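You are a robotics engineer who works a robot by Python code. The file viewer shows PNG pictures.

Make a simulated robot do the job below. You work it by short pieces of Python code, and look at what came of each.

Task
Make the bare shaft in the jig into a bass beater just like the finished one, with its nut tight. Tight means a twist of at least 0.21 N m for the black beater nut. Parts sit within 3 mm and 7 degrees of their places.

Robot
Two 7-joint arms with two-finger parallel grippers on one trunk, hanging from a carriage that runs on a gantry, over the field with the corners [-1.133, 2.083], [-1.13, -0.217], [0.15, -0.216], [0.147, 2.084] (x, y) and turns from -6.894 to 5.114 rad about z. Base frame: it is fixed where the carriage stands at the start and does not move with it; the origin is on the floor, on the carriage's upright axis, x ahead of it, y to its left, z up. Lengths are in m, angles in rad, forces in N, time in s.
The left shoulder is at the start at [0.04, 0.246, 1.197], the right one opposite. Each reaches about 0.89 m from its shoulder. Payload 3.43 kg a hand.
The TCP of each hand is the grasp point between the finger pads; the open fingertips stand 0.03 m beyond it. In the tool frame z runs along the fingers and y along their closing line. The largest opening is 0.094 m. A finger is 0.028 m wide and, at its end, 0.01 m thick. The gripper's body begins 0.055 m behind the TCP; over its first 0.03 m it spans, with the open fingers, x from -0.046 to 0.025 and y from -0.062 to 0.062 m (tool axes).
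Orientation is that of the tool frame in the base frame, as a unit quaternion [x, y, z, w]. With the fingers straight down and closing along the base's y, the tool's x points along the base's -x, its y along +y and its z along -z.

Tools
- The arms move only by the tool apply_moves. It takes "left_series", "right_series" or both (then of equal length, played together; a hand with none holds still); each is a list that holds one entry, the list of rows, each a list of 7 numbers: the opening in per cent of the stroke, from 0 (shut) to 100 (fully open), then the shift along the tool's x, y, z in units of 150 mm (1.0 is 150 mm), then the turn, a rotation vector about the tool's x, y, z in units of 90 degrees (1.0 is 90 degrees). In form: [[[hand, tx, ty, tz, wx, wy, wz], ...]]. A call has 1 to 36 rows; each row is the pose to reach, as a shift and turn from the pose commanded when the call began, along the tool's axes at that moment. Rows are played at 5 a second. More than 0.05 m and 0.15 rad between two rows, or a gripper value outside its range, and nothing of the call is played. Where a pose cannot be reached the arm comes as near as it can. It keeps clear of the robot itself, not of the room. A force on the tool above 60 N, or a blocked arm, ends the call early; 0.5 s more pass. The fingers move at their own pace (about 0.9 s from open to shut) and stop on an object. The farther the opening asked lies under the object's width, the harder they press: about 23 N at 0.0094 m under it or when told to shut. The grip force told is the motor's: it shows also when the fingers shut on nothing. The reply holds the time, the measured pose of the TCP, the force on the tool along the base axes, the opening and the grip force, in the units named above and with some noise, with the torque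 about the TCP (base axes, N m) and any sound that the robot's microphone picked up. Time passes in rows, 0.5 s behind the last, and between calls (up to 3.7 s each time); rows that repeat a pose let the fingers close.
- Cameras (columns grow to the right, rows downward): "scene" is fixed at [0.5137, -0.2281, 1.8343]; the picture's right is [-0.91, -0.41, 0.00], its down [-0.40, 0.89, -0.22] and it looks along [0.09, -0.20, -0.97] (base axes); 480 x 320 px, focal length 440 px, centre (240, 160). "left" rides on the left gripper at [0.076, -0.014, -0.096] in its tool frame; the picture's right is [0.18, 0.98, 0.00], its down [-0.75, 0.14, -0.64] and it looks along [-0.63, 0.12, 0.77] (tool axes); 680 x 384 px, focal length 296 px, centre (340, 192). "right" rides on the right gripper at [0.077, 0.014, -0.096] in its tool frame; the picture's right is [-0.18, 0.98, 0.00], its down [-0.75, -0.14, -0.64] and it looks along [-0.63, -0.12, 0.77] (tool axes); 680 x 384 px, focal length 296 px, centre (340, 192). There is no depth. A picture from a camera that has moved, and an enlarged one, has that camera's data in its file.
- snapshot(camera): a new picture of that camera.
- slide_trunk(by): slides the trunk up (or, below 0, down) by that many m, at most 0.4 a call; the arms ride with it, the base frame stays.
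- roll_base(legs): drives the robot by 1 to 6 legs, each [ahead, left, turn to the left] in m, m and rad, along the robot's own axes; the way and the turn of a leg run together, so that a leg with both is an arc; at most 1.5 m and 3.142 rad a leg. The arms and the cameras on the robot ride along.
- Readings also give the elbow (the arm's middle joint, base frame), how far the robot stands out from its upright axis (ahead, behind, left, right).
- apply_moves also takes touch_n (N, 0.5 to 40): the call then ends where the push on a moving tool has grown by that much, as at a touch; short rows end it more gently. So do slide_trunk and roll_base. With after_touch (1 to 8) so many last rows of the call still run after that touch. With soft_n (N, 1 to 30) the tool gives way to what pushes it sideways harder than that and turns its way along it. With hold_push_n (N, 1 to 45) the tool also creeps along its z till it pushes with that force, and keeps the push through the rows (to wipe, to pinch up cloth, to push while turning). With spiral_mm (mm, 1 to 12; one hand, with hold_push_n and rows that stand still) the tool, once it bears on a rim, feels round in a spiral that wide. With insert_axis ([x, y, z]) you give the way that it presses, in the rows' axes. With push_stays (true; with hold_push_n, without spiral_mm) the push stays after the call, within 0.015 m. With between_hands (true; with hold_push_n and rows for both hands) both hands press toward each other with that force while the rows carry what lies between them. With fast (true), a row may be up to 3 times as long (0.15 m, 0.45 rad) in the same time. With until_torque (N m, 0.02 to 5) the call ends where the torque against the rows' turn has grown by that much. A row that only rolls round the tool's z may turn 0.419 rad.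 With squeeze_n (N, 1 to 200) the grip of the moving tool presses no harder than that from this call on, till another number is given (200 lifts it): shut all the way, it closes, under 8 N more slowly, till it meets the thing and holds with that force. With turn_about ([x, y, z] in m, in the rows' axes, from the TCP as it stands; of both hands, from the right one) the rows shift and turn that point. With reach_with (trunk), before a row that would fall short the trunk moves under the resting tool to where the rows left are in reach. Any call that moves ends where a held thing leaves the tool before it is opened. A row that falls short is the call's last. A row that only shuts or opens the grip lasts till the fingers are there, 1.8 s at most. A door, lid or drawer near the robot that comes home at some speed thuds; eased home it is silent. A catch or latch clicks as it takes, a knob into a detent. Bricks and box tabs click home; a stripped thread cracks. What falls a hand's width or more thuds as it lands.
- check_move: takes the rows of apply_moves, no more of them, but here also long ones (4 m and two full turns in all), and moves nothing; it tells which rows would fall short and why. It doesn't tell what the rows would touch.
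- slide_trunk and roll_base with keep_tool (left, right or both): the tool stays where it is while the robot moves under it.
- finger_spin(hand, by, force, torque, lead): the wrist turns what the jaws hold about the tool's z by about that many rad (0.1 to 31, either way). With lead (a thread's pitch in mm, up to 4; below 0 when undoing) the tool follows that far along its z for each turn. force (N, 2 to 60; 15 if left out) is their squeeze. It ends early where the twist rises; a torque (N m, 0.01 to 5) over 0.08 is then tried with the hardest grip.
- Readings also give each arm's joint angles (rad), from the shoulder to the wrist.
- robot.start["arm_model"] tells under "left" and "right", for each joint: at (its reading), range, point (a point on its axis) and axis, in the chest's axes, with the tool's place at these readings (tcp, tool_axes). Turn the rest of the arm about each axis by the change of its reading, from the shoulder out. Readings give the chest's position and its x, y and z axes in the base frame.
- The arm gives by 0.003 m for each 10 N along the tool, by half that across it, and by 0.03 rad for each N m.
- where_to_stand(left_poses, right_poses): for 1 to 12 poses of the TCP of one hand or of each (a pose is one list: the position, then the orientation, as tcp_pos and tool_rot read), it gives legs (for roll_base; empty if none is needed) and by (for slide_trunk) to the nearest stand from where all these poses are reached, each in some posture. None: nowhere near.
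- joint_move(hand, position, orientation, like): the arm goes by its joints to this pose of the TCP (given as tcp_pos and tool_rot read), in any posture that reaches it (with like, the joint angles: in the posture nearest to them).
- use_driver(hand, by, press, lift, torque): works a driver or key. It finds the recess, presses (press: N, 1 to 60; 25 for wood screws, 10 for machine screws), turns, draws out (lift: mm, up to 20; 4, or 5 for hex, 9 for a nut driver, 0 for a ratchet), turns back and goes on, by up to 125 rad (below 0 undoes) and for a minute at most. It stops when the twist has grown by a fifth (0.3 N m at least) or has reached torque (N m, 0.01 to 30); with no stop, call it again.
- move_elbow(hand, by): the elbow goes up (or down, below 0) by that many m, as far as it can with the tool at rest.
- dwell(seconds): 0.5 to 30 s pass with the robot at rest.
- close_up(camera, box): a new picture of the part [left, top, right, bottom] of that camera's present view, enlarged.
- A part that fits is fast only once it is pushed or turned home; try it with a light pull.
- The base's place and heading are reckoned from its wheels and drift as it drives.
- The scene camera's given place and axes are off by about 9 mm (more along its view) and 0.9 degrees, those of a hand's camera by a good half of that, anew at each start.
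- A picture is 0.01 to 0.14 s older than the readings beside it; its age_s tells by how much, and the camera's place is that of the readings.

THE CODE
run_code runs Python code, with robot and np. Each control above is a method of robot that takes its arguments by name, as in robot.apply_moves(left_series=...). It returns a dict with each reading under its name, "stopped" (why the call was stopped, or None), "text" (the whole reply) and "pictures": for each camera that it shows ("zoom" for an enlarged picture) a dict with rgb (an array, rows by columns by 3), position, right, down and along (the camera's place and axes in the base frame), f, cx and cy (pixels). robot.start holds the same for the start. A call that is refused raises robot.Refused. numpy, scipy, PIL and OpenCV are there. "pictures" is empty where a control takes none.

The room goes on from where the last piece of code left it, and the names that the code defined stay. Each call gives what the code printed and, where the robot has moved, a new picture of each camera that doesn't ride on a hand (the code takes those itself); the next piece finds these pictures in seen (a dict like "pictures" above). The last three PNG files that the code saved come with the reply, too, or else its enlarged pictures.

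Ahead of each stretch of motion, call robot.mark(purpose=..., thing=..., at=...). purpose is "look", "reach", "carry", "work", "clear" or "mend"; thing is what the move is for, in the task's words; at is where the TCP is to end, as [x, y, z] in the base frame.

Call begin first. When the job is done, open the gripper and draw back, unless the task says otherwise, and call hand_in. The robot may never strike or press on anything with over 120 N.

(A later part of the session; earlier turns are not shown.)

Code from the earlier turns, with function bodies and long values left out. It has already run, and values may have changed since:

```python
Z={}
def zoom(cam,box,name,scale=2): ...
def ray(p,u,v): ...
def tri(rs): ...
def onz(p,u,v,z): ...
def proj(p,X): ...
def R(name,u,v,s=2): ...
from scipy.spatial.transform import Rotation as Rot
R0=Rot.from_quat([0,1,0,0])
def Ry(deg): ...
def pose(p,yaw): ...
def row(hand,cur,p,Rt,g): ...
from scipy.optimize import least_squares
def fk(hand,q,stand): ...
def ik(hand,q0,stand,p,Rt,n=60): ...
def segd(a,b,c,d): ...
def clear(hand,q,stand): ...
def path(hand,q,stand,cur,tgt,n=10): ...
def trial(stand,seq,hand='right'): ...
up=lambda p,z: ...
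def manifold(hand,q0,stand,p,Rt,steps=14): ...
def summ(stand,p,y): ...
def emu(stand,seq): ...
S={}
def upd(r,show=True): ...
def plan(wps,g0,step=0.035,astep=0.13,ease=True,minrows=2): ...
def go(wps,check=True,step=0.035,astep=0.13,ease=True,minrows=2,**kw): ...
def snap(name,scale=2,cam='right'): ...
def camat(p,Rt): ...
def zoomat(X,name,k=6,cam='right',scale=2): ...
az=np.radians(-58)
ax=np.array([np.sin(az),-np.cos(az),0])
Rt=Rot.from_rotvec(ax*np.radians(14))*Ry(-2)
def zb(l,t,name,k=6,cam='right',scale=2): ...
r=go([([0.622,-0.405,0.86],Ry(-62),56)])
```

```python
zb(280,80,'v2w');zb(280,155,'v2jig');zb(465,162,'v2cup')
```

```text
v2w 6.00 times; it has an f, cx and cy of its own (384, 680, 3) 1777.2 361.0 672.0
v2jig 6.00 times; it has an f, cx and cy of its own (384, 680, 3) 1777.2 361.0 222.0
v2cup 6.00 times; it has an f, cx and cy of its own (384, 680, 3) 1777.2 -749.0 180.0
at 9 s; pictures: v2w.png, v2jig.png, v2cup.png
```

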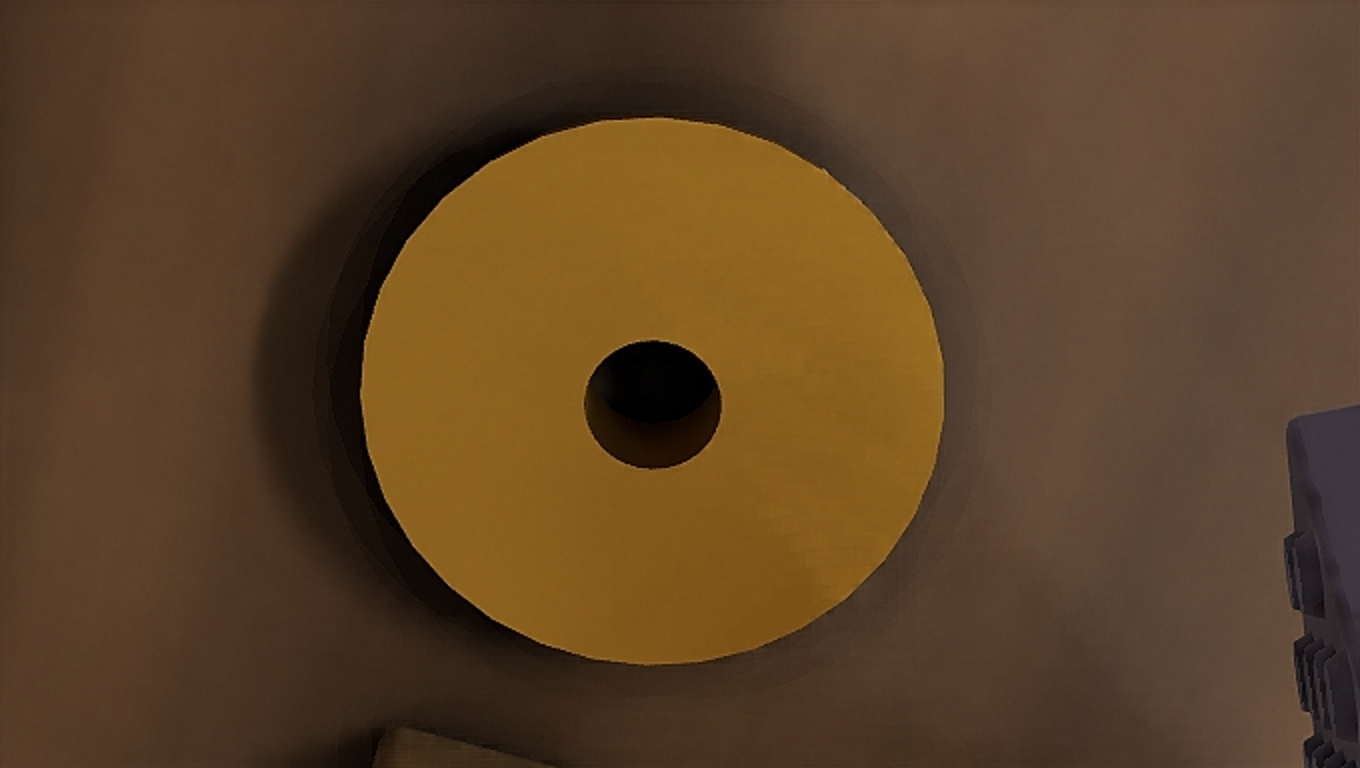

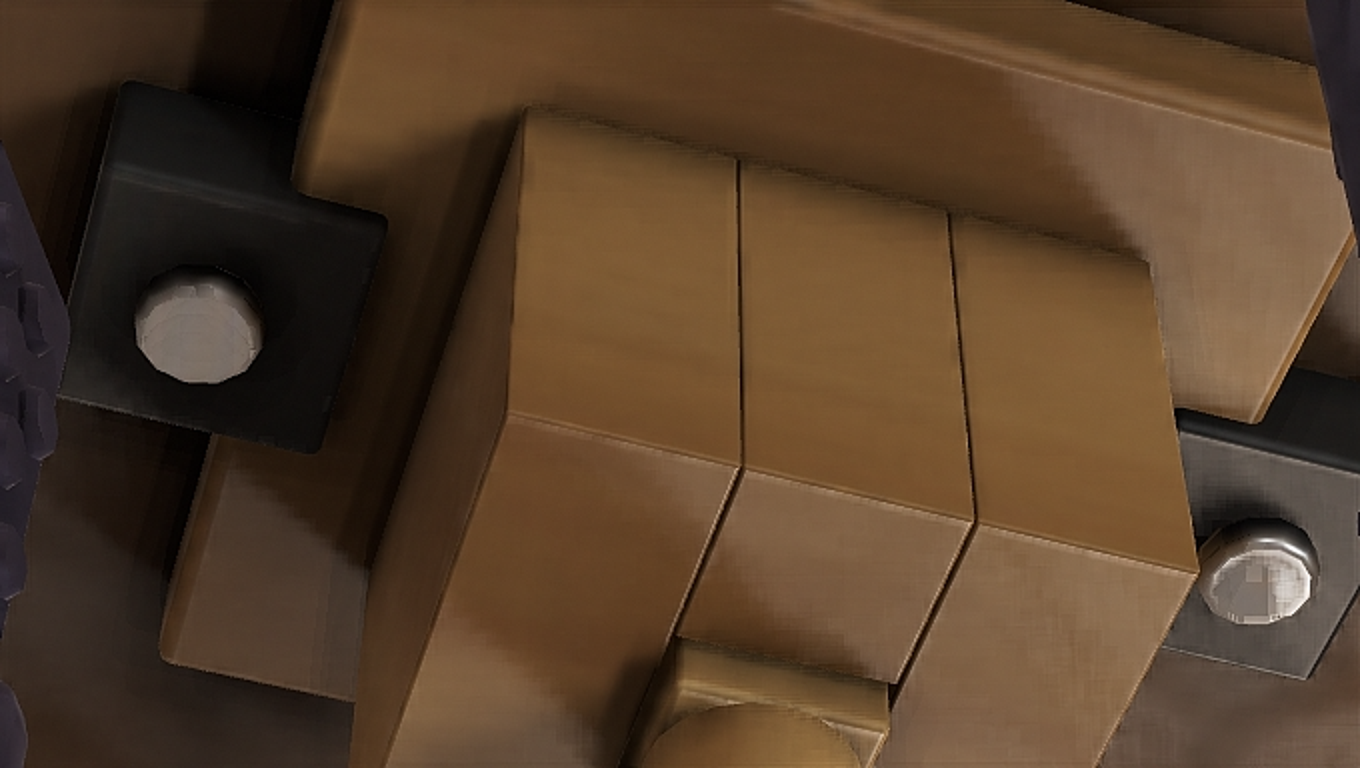

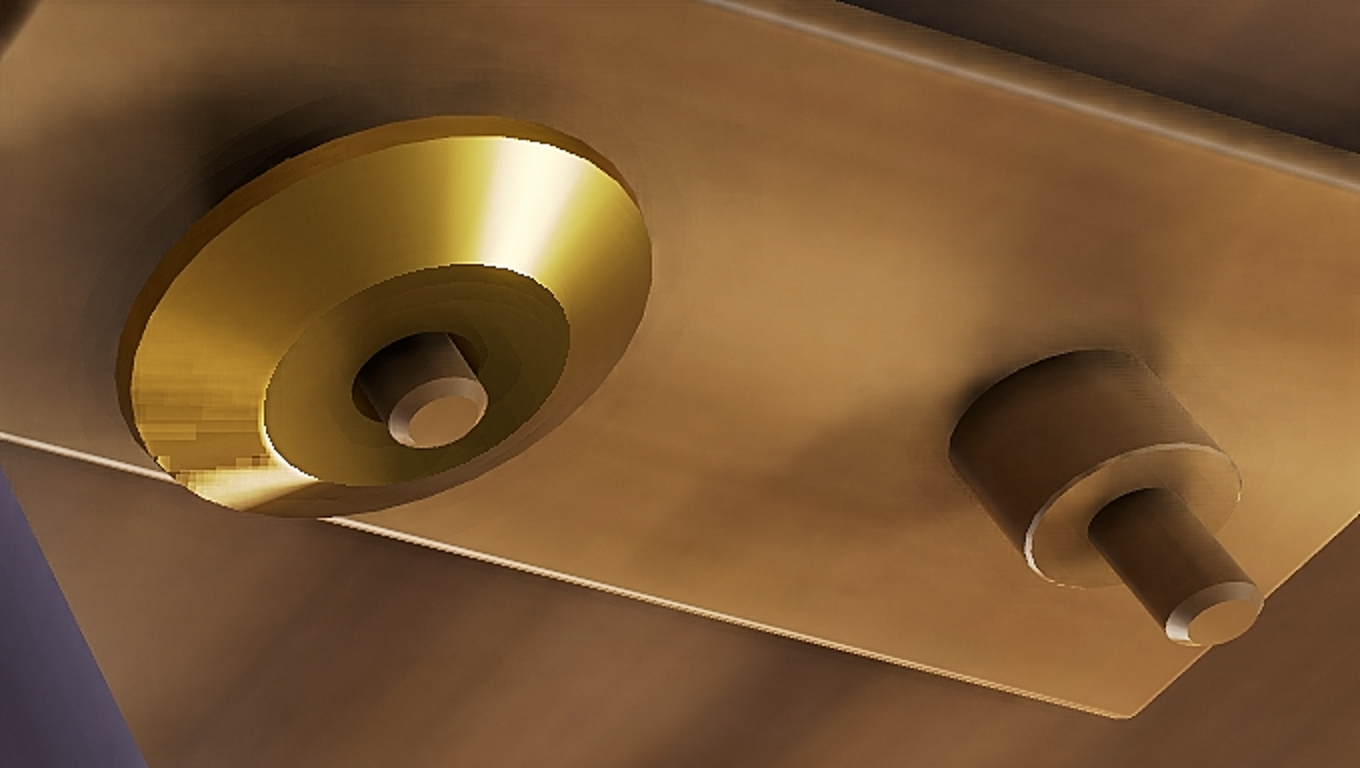

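```python
zb(195,62,'v2nut');zb(0,52,'v2white');zoom('scene',[180,110,300,190],'s_v2')
```

```text
v2nut 6.00 times; it has an f, cx and cy of its own (384, 680, 3) 1777.2 871.0 780.0
v2white 6.00 times; it has an f, cx and cy of its own (384, 680, 3) 1777.2 2040.0 840.0
s_v2 4.00 times; it has an f, cx and cy of its own (320, 480, 3) 1758.4 240.0 200.0
at 9 s; pictures: v2nut.png, v2white.png, s_v2.png
```

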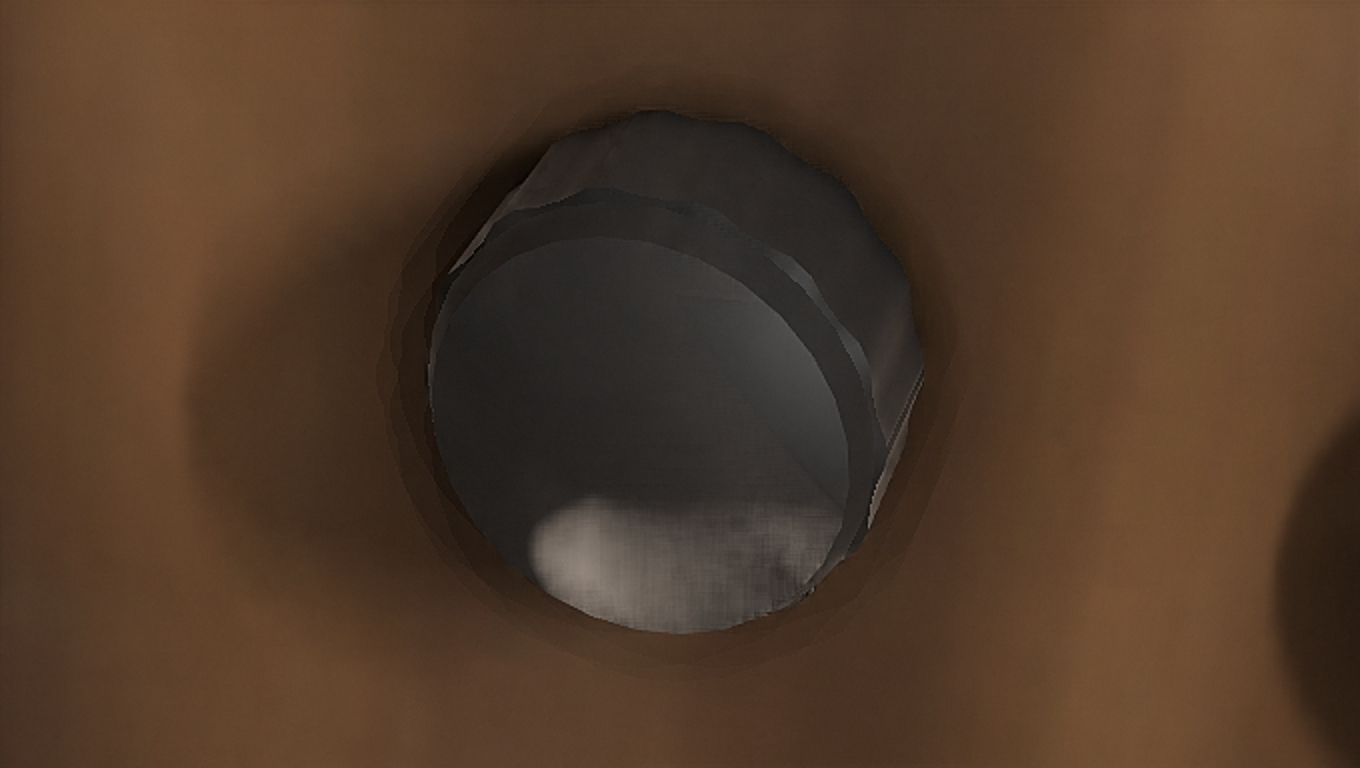

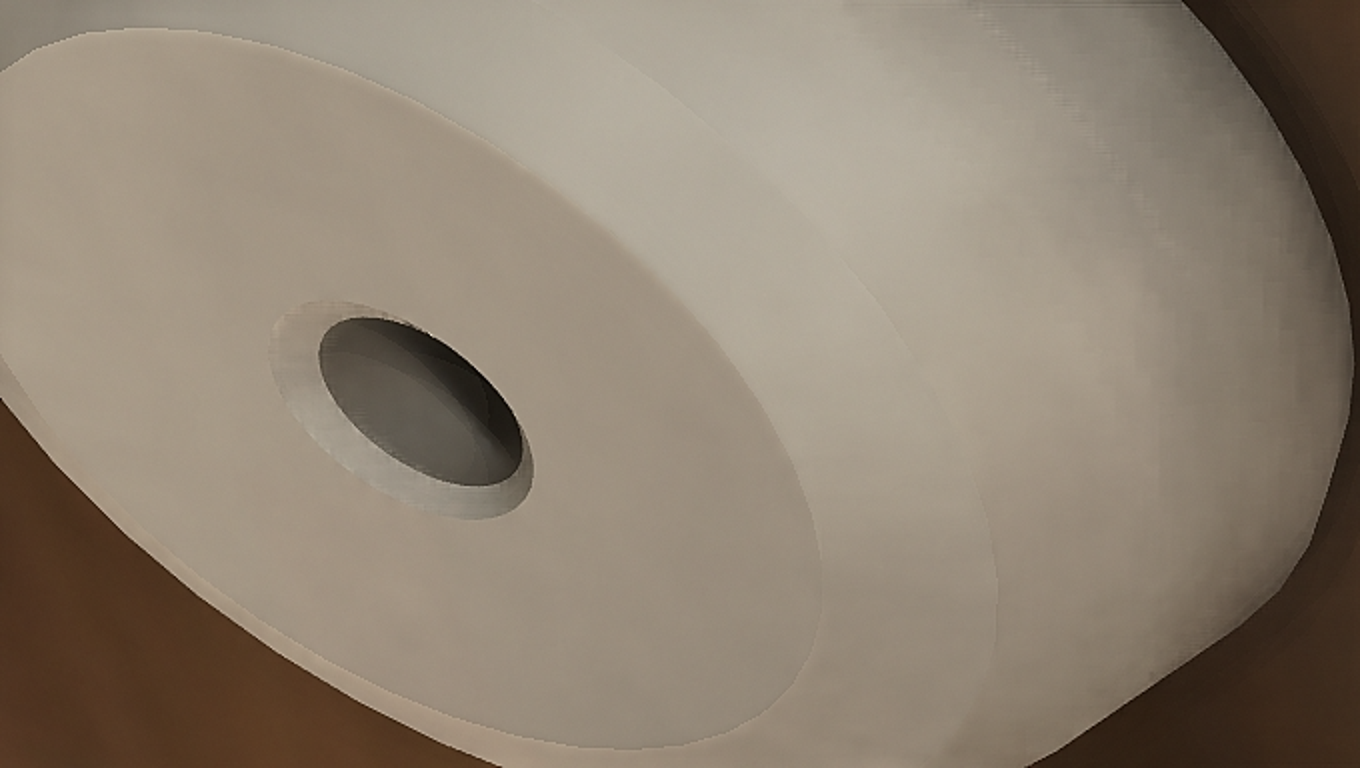

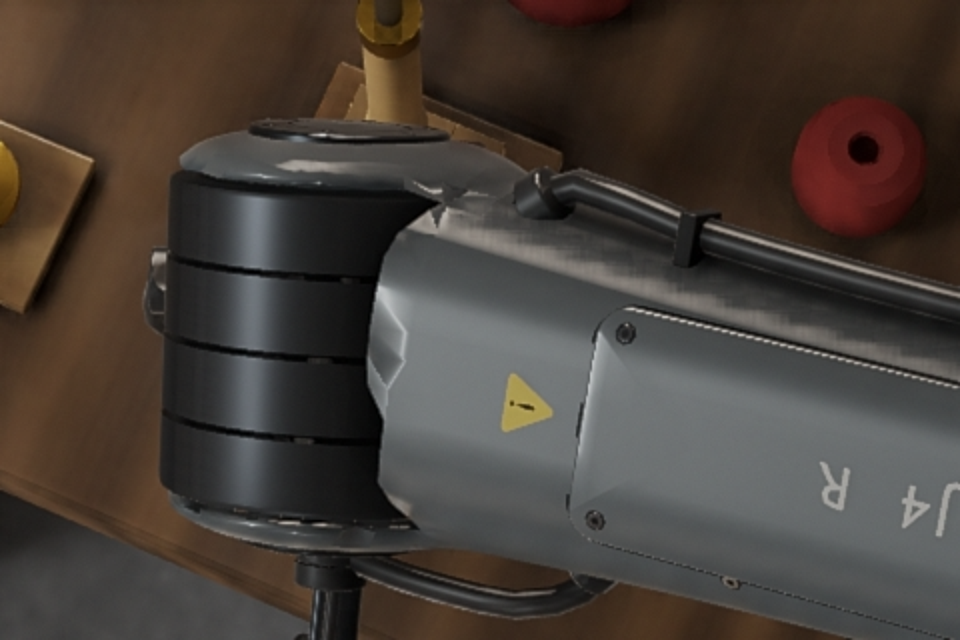

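```python
zb(220,130,'v2fl');zb(350,105,'v2fr');zb(60,310,'v2sl',k=5)
```

```text
v2fl 6.00 times; it has an f, cx and cy of its own (384, 680, 3) 1777.2 721.0 372.0
v2fr 6.00 times; it has an f, cx and cy of its own (384, 680, 3) 1777.2 -59.0 522.0
Traceback (most recent call last):
  File "code18", line 2, in <module>
    zb(220,130,'v2fl');zb(350,105,'v2fr');zb(60,310,'v2sl',k=5)
                                          ~~^^^^^^^^^^^^^^^^^^^
  File "code14", line 4, in zb
    q=zoom(cam,[l,t,int(l+w),int(t+h)],name,scale);q['tcp']=S['p'].copy();q['R']=S['R'];return q
  File "code2", line 4, in zoom
    z=robot.close_up(camera=cam,box=box)
Refused: 386 is not a number from 0 to 384
at 9 s; pictures: v2fl.png, v2fr.png
```

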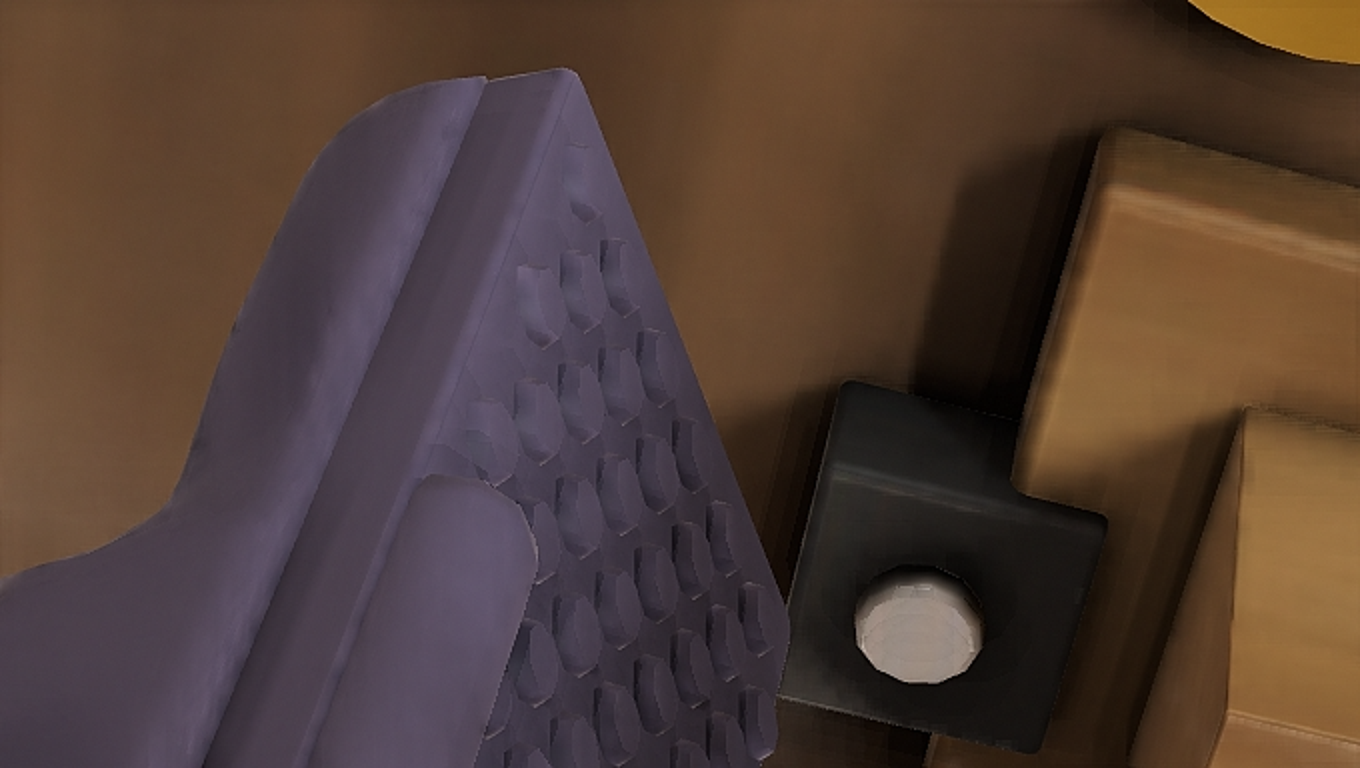

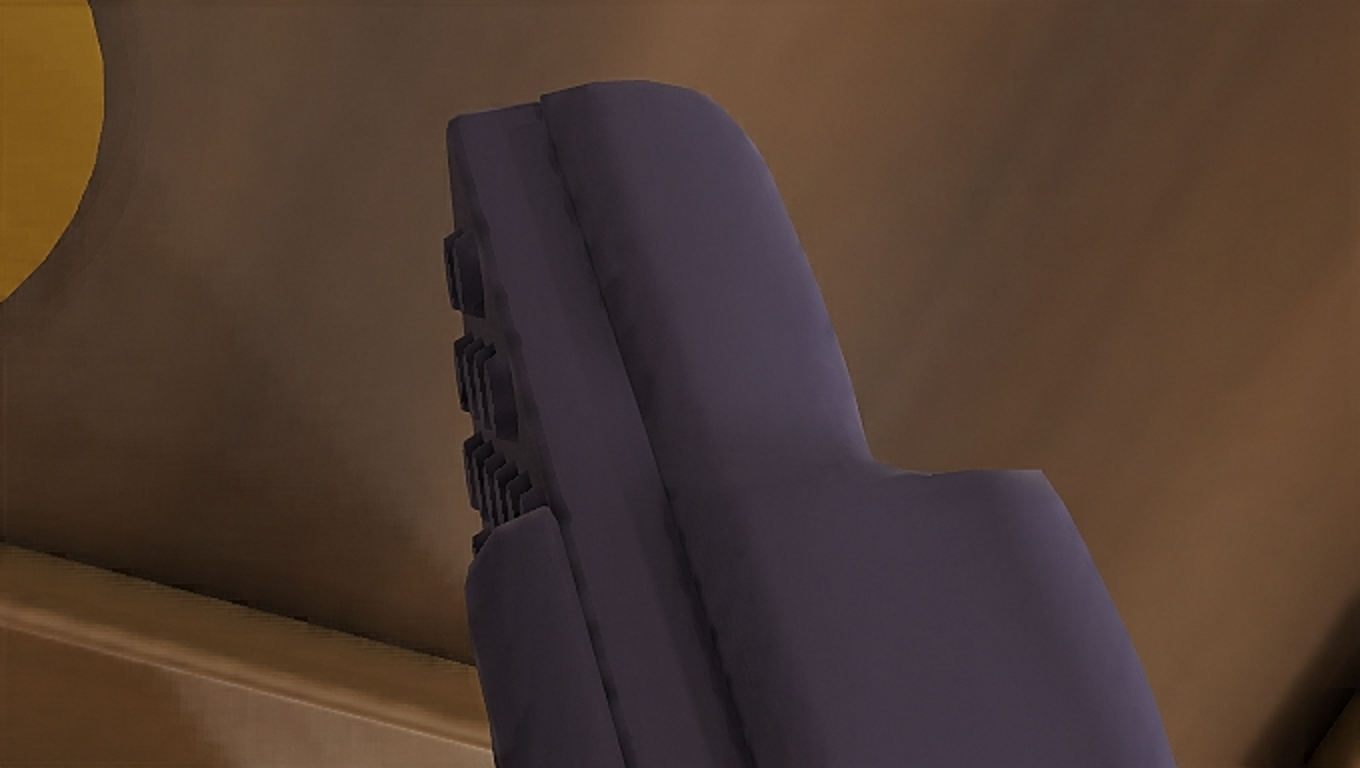

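```python
zb(395,270,'v2sr',k=4)
for n in ['v1','v1jig','v2','v2w','v2jig','v2cup']:
    p=Z[n];print(n,p['position'],p['R'].inv().apply(p['position']-p['tcp']),p['R'].inv().apply(p['right']),p['R'].inv().apply(p['along']))
```

```text
v2sr 4.00 times; it has an f, cx and cy of its own (384, 680, 3) 1184.8 -220.0 -312.0
v1 [ 0.5872 -0.1905  1.0036] [ 0.0773  0.0129 -0.0944] [-0.1839  0.983  -0.0025] [-0.6331 -0.1165  0.7653]
v1jig [ 0.5872 -0.1905  1.0036] [ 0.0773  0.0129 -0.0944] [-0.1839  0.983  -0.0025] [-0.6331 -0.1165  0.7653]
v2 [ 0.5986 -0.3309  0.9555] [ 0.0765  0.0153 -0.0966] [-0.184   0.983   0.0012] [-0.6313 -0.1192  0.7663]
v2w [ 0.5986 -0.3309  0.9555] [ 0.0765  0.0153 -0.0966] [-0.184   0.983   0.0012] [-0.6313 -0.1192  0.7663]
v2jig [ 0.5986 -0.3309  0.9555] [ 0.0765  0.0153 -0.0966] [-0.184   0.983   0.0012] [-0.6313 -0.1192  0.7663]
v2cup [ 0.5986 -0.3309  0.9555] [ 0.0765  0.0153 -0.0966] [-0.184   0.983   0.0012] [-0.6313 -0.1192  0.7663]
at 9 s; pictures: v2sr.png
```

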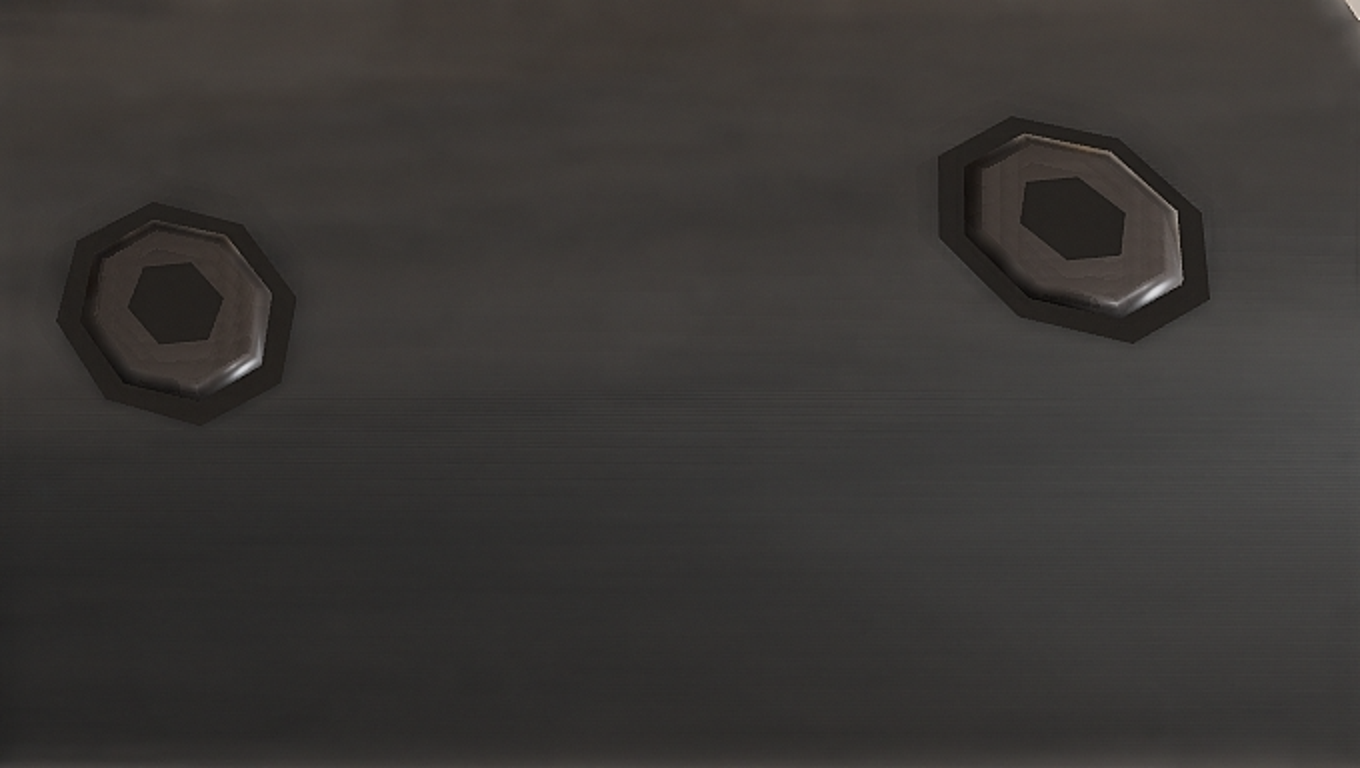

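```python
OBS=[]
def ob(pt,*a):
    for n,u,v in a: OBS.append((pt,n,u/2,v/2))
ob('wash',('r_w',704.5,558.5),('l_w',591,454),('s_nut',196.5,209),('v2w',653,404.5))
ob('bolt1',('r_w',229,577),('s_jig',448,462),('v2jig',199,335),('v1jig',146,58),('l_w',48,324))
ob('bolt2',('s_rod',238,503),('v2jig',1259,586),('v1cup',124,119))
ob('peg1',('r_c',723,331),('s_tray',357,216),('v2cup',445,420),('v1cup',712,643))
ob('peg2',('r_c',777,593),('s_tray',154,130),('v2cup',1222,621))
ob('bt',('v2jig',508,412),('v1jig',289,422),('l_w',124,553))
ob('s1t',('v2jig',740,467),('v1jig',474,643),('l_w',165,639))
ob('s1b',('v2jig',738,160),('v1jig',772,453),('l_w',317,527))
ob('s2b',('v2jig',949,212),('v1jig',918,652),('l_w',354,611))
ob('s2t',('v2jig',975,521),('l_w',207,724))
ob('bb',('v2jig',525,108),('v1jig',617,239),('l_w',279,442),('r_w',413,643))
ob('white',('v2white',402,410),('s_nut',790,362))
ob('tr1',('r_c',538,128),('v1cup',525,394),('s_tray',493,200))
ob('tr2',('r_c',659,627),('v2cup',1128,718),('s_tray',114,42))
ob('collar',('r_c',224,668),('s_rod',404,290))
ob('red',('r_a',480,339),('s_rod',675,138))
ob('nut',('r_w',627,214),('v2nut',640,435),('s_nut',386,275),('l_w',392,124))
# tool features: (kind, side, width, picture,u,v)
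TF=[('near',-1,0.053,'v2fl',575,70),('near',1,0.053,'v2fr',446,120),('far',-1,0.053,'v2fl',790,620),
('near',-1,0.0942,'r_a',316,205),('far',-1,0.0942,'r_a',401,378),('near',1,0.0942,'r_a',1126,63),('far',1,0.0942,'r_a',1122,272),
('si',1,0,'v2sr',175,303),('so',1,0,'v2sr',1073,218),('so',-1,0,'v1z',954,627),('si',-1,0,'v2',362,660)]
MP=np.array([0.0768,0.0143,-0.0962])
a_=np.array([-0.6302,-0.1184,0.7673]);r_=np.array([-0.1846,0.9828,0.0]);a_/=np.linalg.norm(a_);r_-=a_*(a_@r_);r_/=np.linalg.norm(r_)
MR=np.c_[r_,np.cross(a_,r_),a_]
def CM(p): 
    M=np.c_[p['right'],p['down'],p['along']];u,_,v=np.linalg.svd(M);return u@v
def kind(n): return 's' if n.startswith('s_') else 'l' if n.startswith('l_') else 'r0' if n.startswith('r_') else 'r'
def vid(n): return tuple(np.round(Z[n]['position'],4))
def corr(p,c):
    M=CM(p);return np.array(p['position'])+M@c[:3],M@Rot.from_rotvec(c[3:6]).as_matrix()
CAL={}
def solve(verbose=True):
    names=sorted({o[0] for o in OBS});views=sorted({vid(o[1]) for o in OBS if kind(o[1]) in('r','r0')})
    X0=[tri([ray(Z[n],u,v) for q,n,u,v in OBS if q==k])[0] for k in names]
    x0=np.r_[np.zeros(21),[0.014,-0.014,0.03,0.0007,0.025,0.02,-0.06,0.025,0.04,-0.06],np.zeros(6*len(views)),np.ravel(X0)]
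    def campose(n,x):
        k=kind(n);p=Z[n]
        o,M=corr(p,x[{'r':0,'r0':0,'s':6,'l':12}[k]:][:6])
        if k in('r','r0'):
            e=x[31+6*views.index(vid(n)):][:6];o=o+e[:3];M=Rot.from_rotvec(e[3:]).as_matrix()@M
        if k!='r':
            B=Rot.from_euler('z',x[20]).as_matrix();c=np.array([0.14,0.11,0]);o=B@(o-c)+c+[x[18],x[19],0];M=B@M
        return o,M
    def res(x,det=False):
        P=x[31+6*len(views):].reshape(-1,3);out=[];cache={}
        for q,n,u,v in OBS:
            if n not in cache: cache[n]=campose(n,x)
            o,M=cache[n];p=Z[n];c=M.T@(P[names.index(q)]-o)
            out+=[(p['cx']+p['f']*c[0]/c[2]-u)/1.3,(p['cy']+p['f']*c[1]/c[2]-v)/1.3]
        o=MP+MR@x[:3];M=MR@Rot.from_rotvec(x[3:6]).as_matrix();t=x[21:31]
        for k,s,w,n,u,v in TF:
            X={'near':[t[0],s*(w/2+t[3]),t[2]],'far':[t[1],s*(w/2+t[3]),t[2]],'si':[t[4],s*t[5],t[6]],'so':[t[7],s*t[8],t[9]]}[k]
            c=M.T@(np.array(X)-o);p=Z[n];sg=3 if k in('near','far') else 1.5
            out+=[(p['cx']+p['f']*c[0]/c[2]-u/2)/sg,(p['cy']+p['f']*c[1]/c[2]-v/2)/sg]
        if det: return out
        pri=np.r_[x[:3]/0.003,x[3:6]/0.006,x[6:9]/0.007,x[9:12]/0.01,x[12:15]/0.003,x[15:18]/0.006,x[18:20]/0.004,x[20]/0.008,
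            (t[0]+t[1])/0.001,(t[0]-t[1]-0.027)/0.002,(t[2]-0.03)/0.001,(t[3]-0.0007)/0.001,(t[4]-t[7])/0.0003,(t[6]-t[9])/0.0003,(t[4]-0.025)/0.003,
            (x[31:31+6*len(views)].reshape(-1,6)/np.array([3e-4]*3+[1e-3]*3)).ravel()]
        return np.r_[out,pri]
    s=least_squares(res,x0,x_scale=0.001,loss='soft_l1',f_scale=2);x=s.x
    cov=np.linalg.pinv(s.jac.T@s.jac);sd=np.sqrt(np.diag(cov))
    CAL.update(x=x,P=dict(zip(names,x[31+6*len(views):].reshape(-1,3))),campose=lambda n:campose(n,x))
    if verbose:
        print('cost',s.cost,'right mount',x[:6],'sd',sd[:6]);print('scene',x[6:12],'drift',x[18:21]);print('tool',x[21:31])
        for i,k in enumerate(names): print(k,CAL['P'][k],sd[31+6*len(views)+3*i:][:3])
        d=np.array(res(x,True)).reshape(-1,2)
        print('big residuals',[(o[:2] if len(o)==4 else o[:4],e.round(1)) for o,e in zip(OBS+TF,d) if np.linalg.norm(e)>2.2])
solve()
```

```text
cost 10.288458003225873 right mount [ 0.0039 -0.001   0.0065  0.0018 -0.0002  0.0001] sd [0.0004 0.0008 0.0013 0.0024 0.0025 0.0014]
scene [ 0.0023 -0.0038  0.0019 -0.0068  0.0013  0.0112] drift [ 0.0006 -0.0002 -0.0005]
tool [ 0.0134 -0.0136  0.0294  0.0006  0.0245  0.0215 -0.0649  0.0246  0.0393
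 -0.0649]
bb [ 0.6358 -0.4797  0.7319] [0.0006 0.0011 0.0016]
bolt1 [ 0.6168 -0.5048  0.7358] [0.0006 0.0011 0.0016]
bolt2 [ 0.7044 -0.5047  0.7359] [0.0008 0.0014 0.0018]
bt [ 0.6357 -0.48    0.767 ] [0.0006 0.0012 0.0016]
collar [ 0.6594 -0.5044  0.9321] [0.0015 0.0011 0.0018]
nut [ 0.5666 -0.4347  0.7399] [0.0005 0.0009 0.0016]
peg1 [ 0.7937 -0.4542  0.7515] [0.0011 0.0013 0.0017]
peg2 [ 0.866  -0.4543  0.751 ] [0.0017 0.0015 0.0019]
red [ 0.6473 -0.6096  0.7627] [0.0012 0.0019 0.0034]
s1b [ 0.6521 -0.4793  0.7324] [0.0007 0.0012 0.0017]
s1t [ 0.6521 -0.4803  0.7667] [0.0006 0.0012 0.0016]
s2b [ 0.6686 -0.4789  0.7329] [0.0007 0.0013 0.0017]
s2t [ 0.669  -0.4803  0.7667] [0.0008 0.0016 0.002 ]
tr1 [ 0.761  -0.4821  0.7265] [0.001  0.0014 0.0018]
tr2 [ 0.8996 -0.4816  0.7265] [0.0018 0.0017 0.0021]
wash [ 0.6314 -0.4327  0.7287] [0.0006 0.001  0.0017]
white [ 0.4406 -0.4558  0.7624] [0.0012 0.0011 0.0019]
big residuals []
at 9 s; pictures: none, as the robot has not moved
```

```python
def stand(): 
    r=S['r'];return (*r['chest position'][:2],r['robot x, y, heading'][2],r['chest position'][2])
SH=(np.array([0.6605,-0.5045,0.72]),np.array([0.6605,-0.5045,0.99]))
def sync():
    p=robot.snapshot(camera='right')['pictures']['right'];Rt=CM(p)@MR.T
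    S['R']=Rot.from_matrix(Rt);S['p']=np.array(p['position'])-Rt@MP
    return S['p'],(S['R']*R0.inv()).as_euler('ZYX',degrees=True).round(2)
print(sync())
def predict(wps):
    q=np.array(S['r']['right_joint angles']);c=(S['p'],S['R'])
    for p,Rt,g in wps:
        q,e=path('right',q,stand(),c,(np.array(p),Rt));c=(np.array(p),Rt)
        cl,el=clear('right',q,stand());print(p,'e %.3f'%e,q.round(2),{k:float(v) for k,v in cl.items()},el.round(2))
    print(robot.check_move(right_series=[[row('right',(S['p'],S['R']),p,Rt,g) for p,Rt,g in wps]])['text'])
predict([([0.6314,-0.4327,0.79],Ry(-62),52),([0.6314,-0.4327,0.752],Ry(-62),52),([0.6314,-0.4327,1.03],Ry(-62),52),([0.6605,-0.5045,1.04],Ry(-62),52),([0.6605,-0.5045,0.965],Ry(-62),52)])
```

```text
(array([ 0.6228, -0.4054,  0.8595]), array([-61.97,  -0.19,   0.39]))
[0.6314, -0.4327, 0.79] e 0.000 [ 0.63  2.01 -1.2   1.68 -1.02  0.29  2.93] {'fore': 0.063, 'm5': 0.052, 'm6': 0.026, 'box': 0.047, 'wall': 0.282} [ 0.37 -0.41  1.19]
[0.6314, -0.4327, 0.752] e 0.000 [ 0.63  1.95 -1.27  1.65 -0.94  0.26  2.94] {'fore': 0.045, 'm5': 0.028, 'm6': 0.026, 'box': 0.047, 'wall': 0.281} [ 0.39 -0.41  1.17]
[0.6314, -0.4327, 1.03] e 0.000 [ 0.42  2.32 -0.69  1.56 -1.43  0.67  2.74] {'fore': 0.261, 'm5': 0.258, 'm6': 0.191, 'box': 0.16, 'wall': 0.316} [ 0.34 -0.36  1.29]
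[0.6605, -0.5045, 1.04] e 0.000 [ 0.11  2.27 -0.7   1.15 -1.41  0.84  2.46] {'fore': 0.242, 'm5': 0.231, 'm6': 0.189, 'box': 0.155, 'wall': 0.253} [ 0.41 -0.34  1.29]
[0.6605, -0.5045, 0.965] e 0.000 [ 0.28  2.15 -0.77  1.28 -1.32  0.66  2.59] {'fore': 0.176, 'm5': 0.169, 'm6': 0.114, 'box': 0.08, 'wall': 0.243} [ 0.39 -0.37  1.25]
every row is in reach
at 9 s; pictures: scene
```

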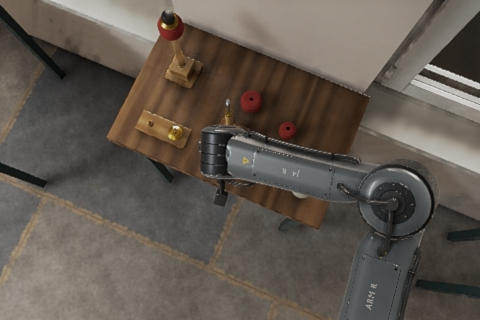

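```python
def CK(): print({k:float(v) for k,v in clear('right',np.array(S['r']['right_joint angles']),stand())[0].items()})
r=go([([0.6314,-0.4327,0.782],Ry(-62),52)],step=0.02)
print(sync());CK()
snap('v3');zoomat(CAL['P']['wash'],'v3w',k=4);zoomat(CAL['P']['s1b']+[0,0,0.012],'v3j',k=3)
```

```text
6 rows
stopped: None t 10.6
 tcp [ 0.6293 -0.4333  0.7812] ypr [-62.01   0.04  -0.16] F [-0.2, 0.8, -0.1] T [0.02, -0.03, -0.03] w 0.0497 ff 0.1
 q [0.546, 2.011, -1.183, 1.684, -0.949, 0.307, 2.958] elbow [0.3795, -0.4066, 1.1958] chest [0.146, 0.1108, 1.0867] base [0.1429, 0.1132, 0.448]
 > right joints allow a turn about the tool's z of: [0.0, -6.283]
(array([ 0.629 , -0.4333,  0.7819]), array([-62.02,   0.02,  -0.22]))
{'fore': 0.059, 'm5': 0.047, 'm6': 0.026, 'box': 0.047, 'wall': 0.287}
v3w 4.00 times; it has an f, cx and cy of its own (384, 680, 3) 1184.8 320.0 452.0
v3j 3.00 times; it has an f, cx and cy of its own (384, 680, 3) 888.6 301.0 129.0
at 11 s; pictures: scene, v3.png, v3w.png, v3j.png
```

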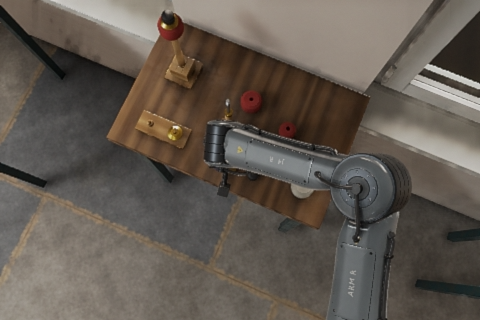

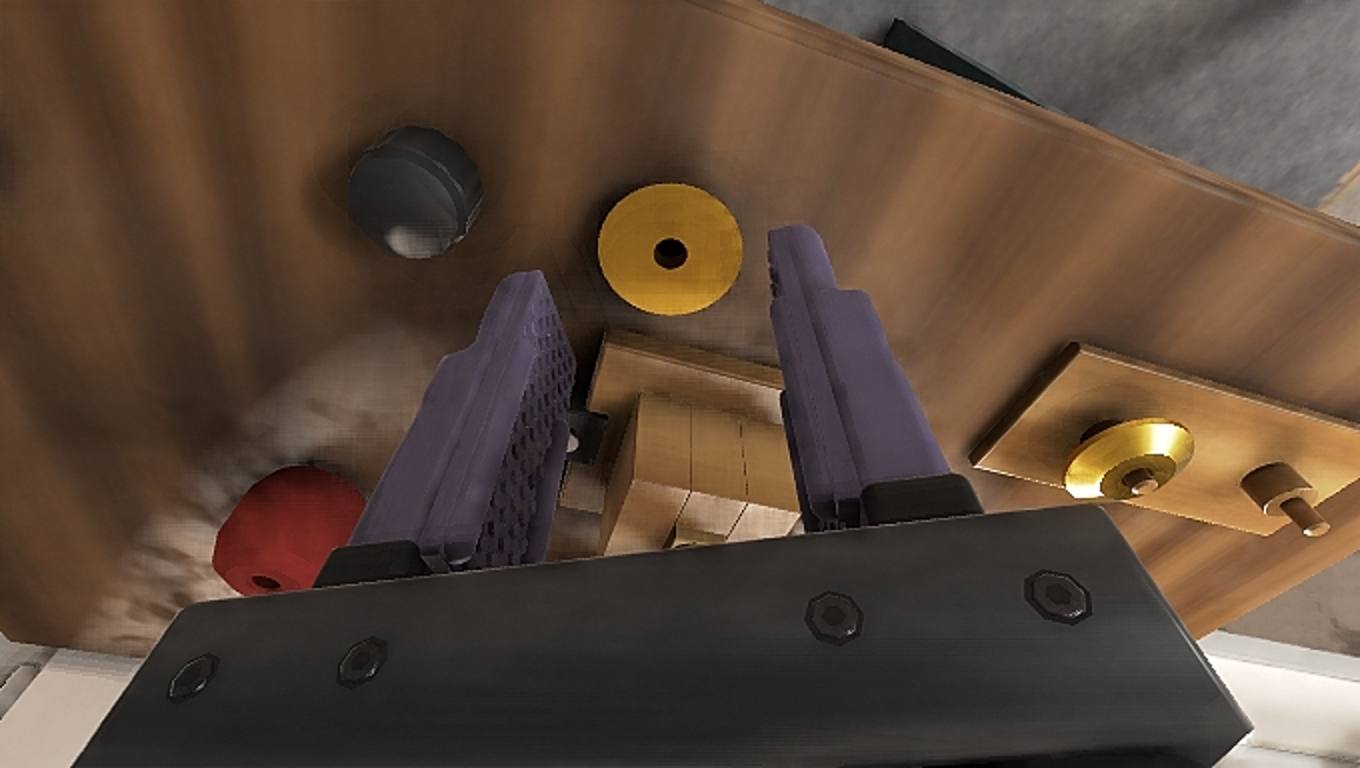

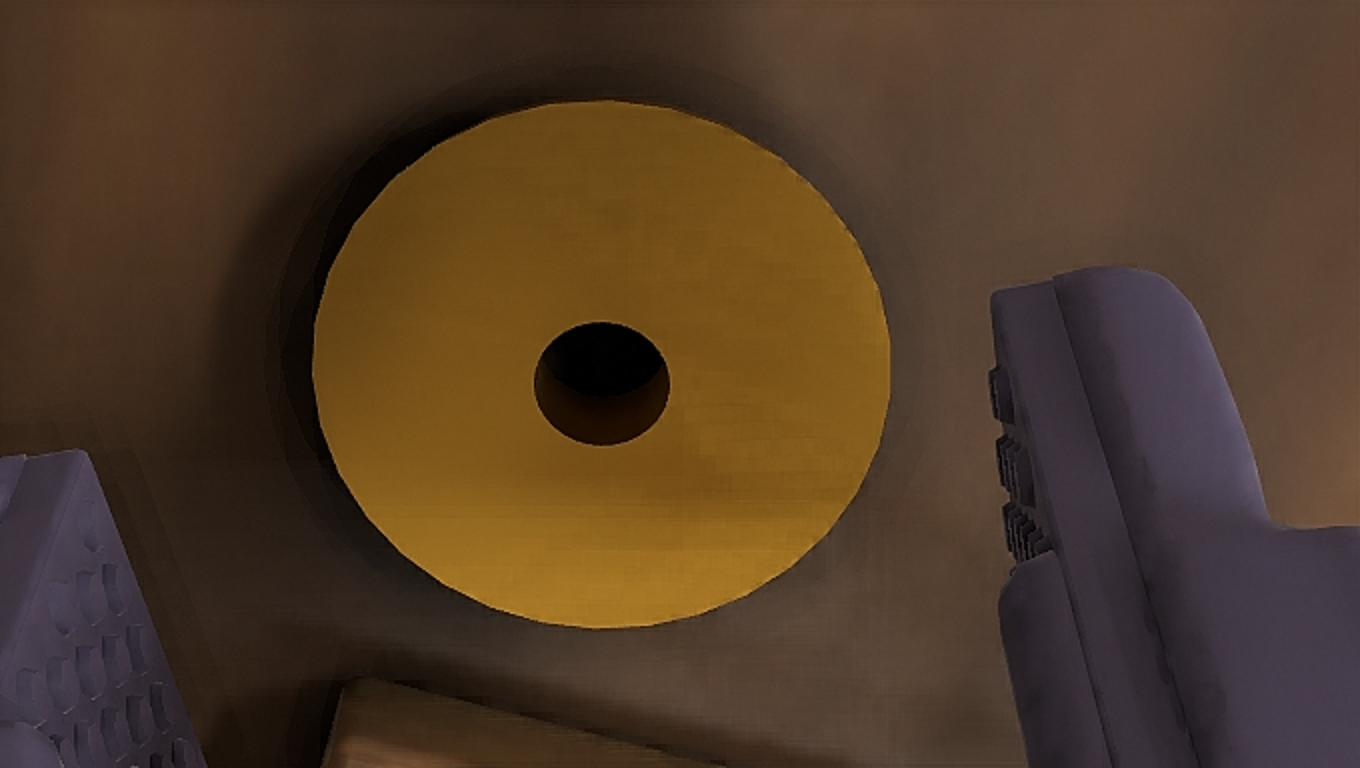

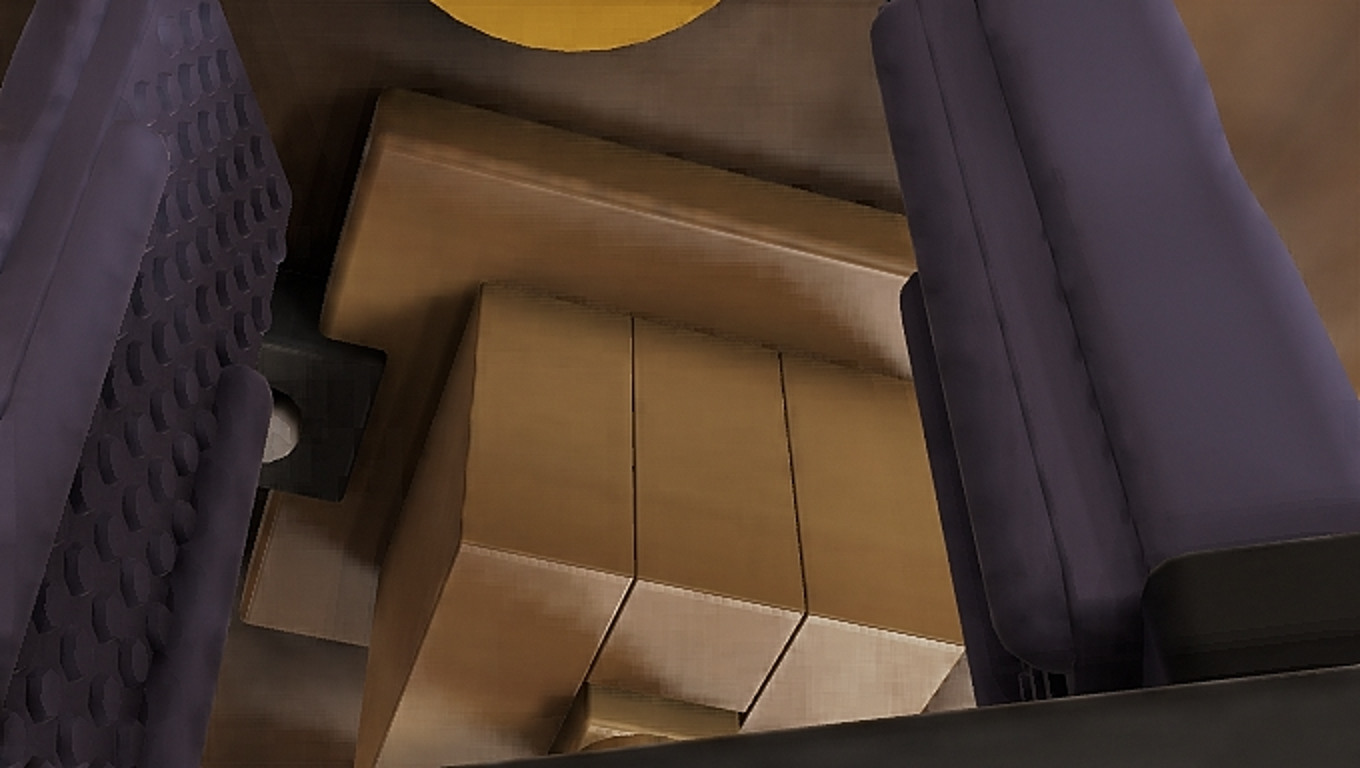

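```python
zoomat(CAL['P']['peg1']+[0.03,0,-0.005],'v3c',k=4)
ob('wash',('v3w',602,384.5))
ob('bb',('v3j',482,283));ob('s1b',('v3j',633,317));ob('s2b',('v3j',779,352));ob('bt',('v3j',462,542));ob('s1t',('v3j',635,578));ob('s2t',('v3j',806,613))
TF+=[('near',-1,0.0495,'v3w',86,450),('near',1,0.0495,'v3w',990,294),('far',-1,0.0495,'v3j',291,195)]
```

```text
v3c 4.00 times; it has an f, cx and cy of its own (384, 680, 3) 1184.8 -680.0 -16.0
at 11 s; pictures: v3c.png
```

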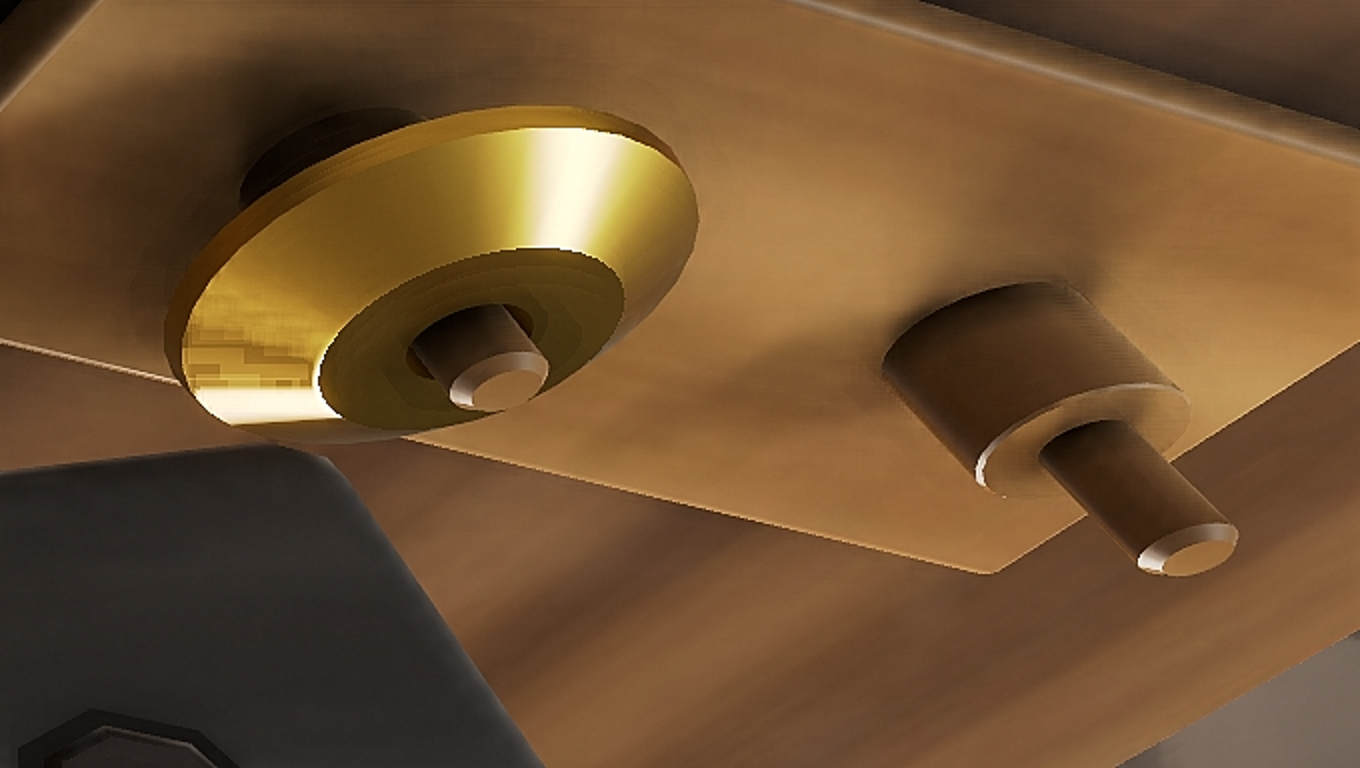

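```python
ob('peg1',('v3c',505,390));ob('peg2',('v3c',1197,557));ob('tr2',('v3c',994,574))
solve()
def cray(n,u,v,s=2):
    p=Z[n];o,M=corr(p,CAL['x'][:6]);d=M@np.array([(u/s-p['cx'])/p['f'],(v/s-p['cy'])/p['f'],1]);return o,d/np.linalg.norm(d)
def cz(n,u,v,z):
    o,d=cray(n,u,v);return o+d*(z-o[2])/d[2]
def cproj(n,X,s=2):
    p=Z[n];o,M=corr(p,CAL['x'][:6]);c=(np.array(X)-o)@M
    return s*np.stack([p['cx']+p['f']*c[...,0]/c[...,2],p['cy']+p['f']*c[...,1]/c[...,2]],-1)
zw=CAL['P']['wash'][2]
print('diam',np.linalg.norm(cz('v3w',313,365,zw)-cz('v3w',890,365,zw)),'hole',np.linalg.norm(cz('v3w',534,384,zw)-cz('v3w',670,384,zw)))
top=cz('v3w',602,446,zw)
for dz in (0.006,0.007,0.008): print(dz,cproj('v3w',top-[0,0,dz]))
```

```text
cost 16.90853741701722 right mount [ 0.0041 -0.0007  0.0057  0.0029 -0.0017  0.0006] sd [0.0003 0.0008 0.0013 0.0022 0.0023 0.0013]
scene [ 0.002  -0.0039  0.0013 -0.0067  0.0022  0.0124] drift [ 0.0003  0.0003 -0.0006]
tool [ 0.0134 -0.0137  0.0293  0.0009  0.0243  0.0217 -0.0654  0.0243  0.0396
 -0.0654]
bb [ 0.6348 -0.4797  0.7321] [0.0005 0.001  0.0015]
bolt1 [ 0.6157 -0.5048  0.7361] [0.0005 0.001  0.0015]
bolt2 [ 0.7034 -0.5049  0.7361] [0.0007 0.0012 0.0017]
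bt [ 0.6348 -0.4801  0.7673] [0.0005 0.0011 0.0015]
collar [ 0.6585 -0.5043  0.9325] [0.0015 0.001  0.0018]
nut [ 0.5656 -0.4346  0.7403] [0.0005 0.0008 0.0015]
peg1 [ 0.7932 -0.4547  0.7512] [0.0009 0.0011 0.0016]
peg2 [ 0.8653 -0.4547  0.751 ] [0.0013 0.0012 0.0017]
red [ 0.6462 -0.6096  0.7631] [0.0011 0.0017 0.0034]
s1b [ 0.6511 -0.4794  0.7325] [0.0006 0.0011 0.0016]
s1t [ 0.6512 -0.4804  0.767 ] [0.0006 0.0011 0.0015]
s2b [ 0.6677 -0.479   0.733 ] [0.0006 0.0011 0.0016]
s2t [ 0.6681 -0.4803  0.767 ] [0.0007 0.0012 0.0017]
tr1 [ 0.7602 -0.4823  0.7265] [0.0008 0.0012 0.0017]
tr2 [ 0.8984 -0.4817  0.7268] [0.0014 0.0014 0.0018]
wash [ 0.6305 -0.4327  0.729 ] [0.0005 0.0009 0.0016]
white [ 0.4397 -0.4553  0.7633] [0.0012 0.0011 0.0018]
big residuals []
diam 0.03843493083865804 hole 0.00911024639844025
0.006 [603.4536 404.0517]
0.007 [603.688  397.2856]
0.008 [603.9203 390.5814]
at 11 s; pictures: none, as the robot has not moved
```

```python
robot.mark(purpose='reach',thing='lower brass washer',at=[0.6305,-0.4327,0.753])
r=go([([0.6305,-0.4327,0.753],Ry(-62),52)],step=0.008,touch_n=5)
print(sync());CK()
zoomat(CAL['P']['wash'],'v4w',k=3)
```

```text
5 rows
stopped: None t 12.7
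 tcp [ 0.6322 -0.4329  0.7519] ypr [-62.01  -0.16  -0.04] F [-0.2, 0.2, -0.3] T [0.01, 0.01, 0.0] w 0.0497 ff 0.1
 q [0.539, 1.957, -1.227, 1.653, -0.899, 0.276, 2.962] elbow [0.3949, -0.4049, 1.1771] chest [0.146, 0.1108, 1.0867] base [0.1429, 0.1132, 0.448]
 > right joints allow a turn about the tool's z of: [0.0, -6.283]
(array([ 0.6304, -0.433 ,  0.7527]), array([-62.04,  -0.17,  -0.21]))
{'fore': 0.046, 'm5': 0.029, 'm6': 0.026, 'box': 0.047, 'wall': 0.285}
v4w 3.00 times; it has an f, cx and cy of its own (384, 680, 3) 888.6 340.0 300.0
at 13 s; pictures: scene, v4w.png
```

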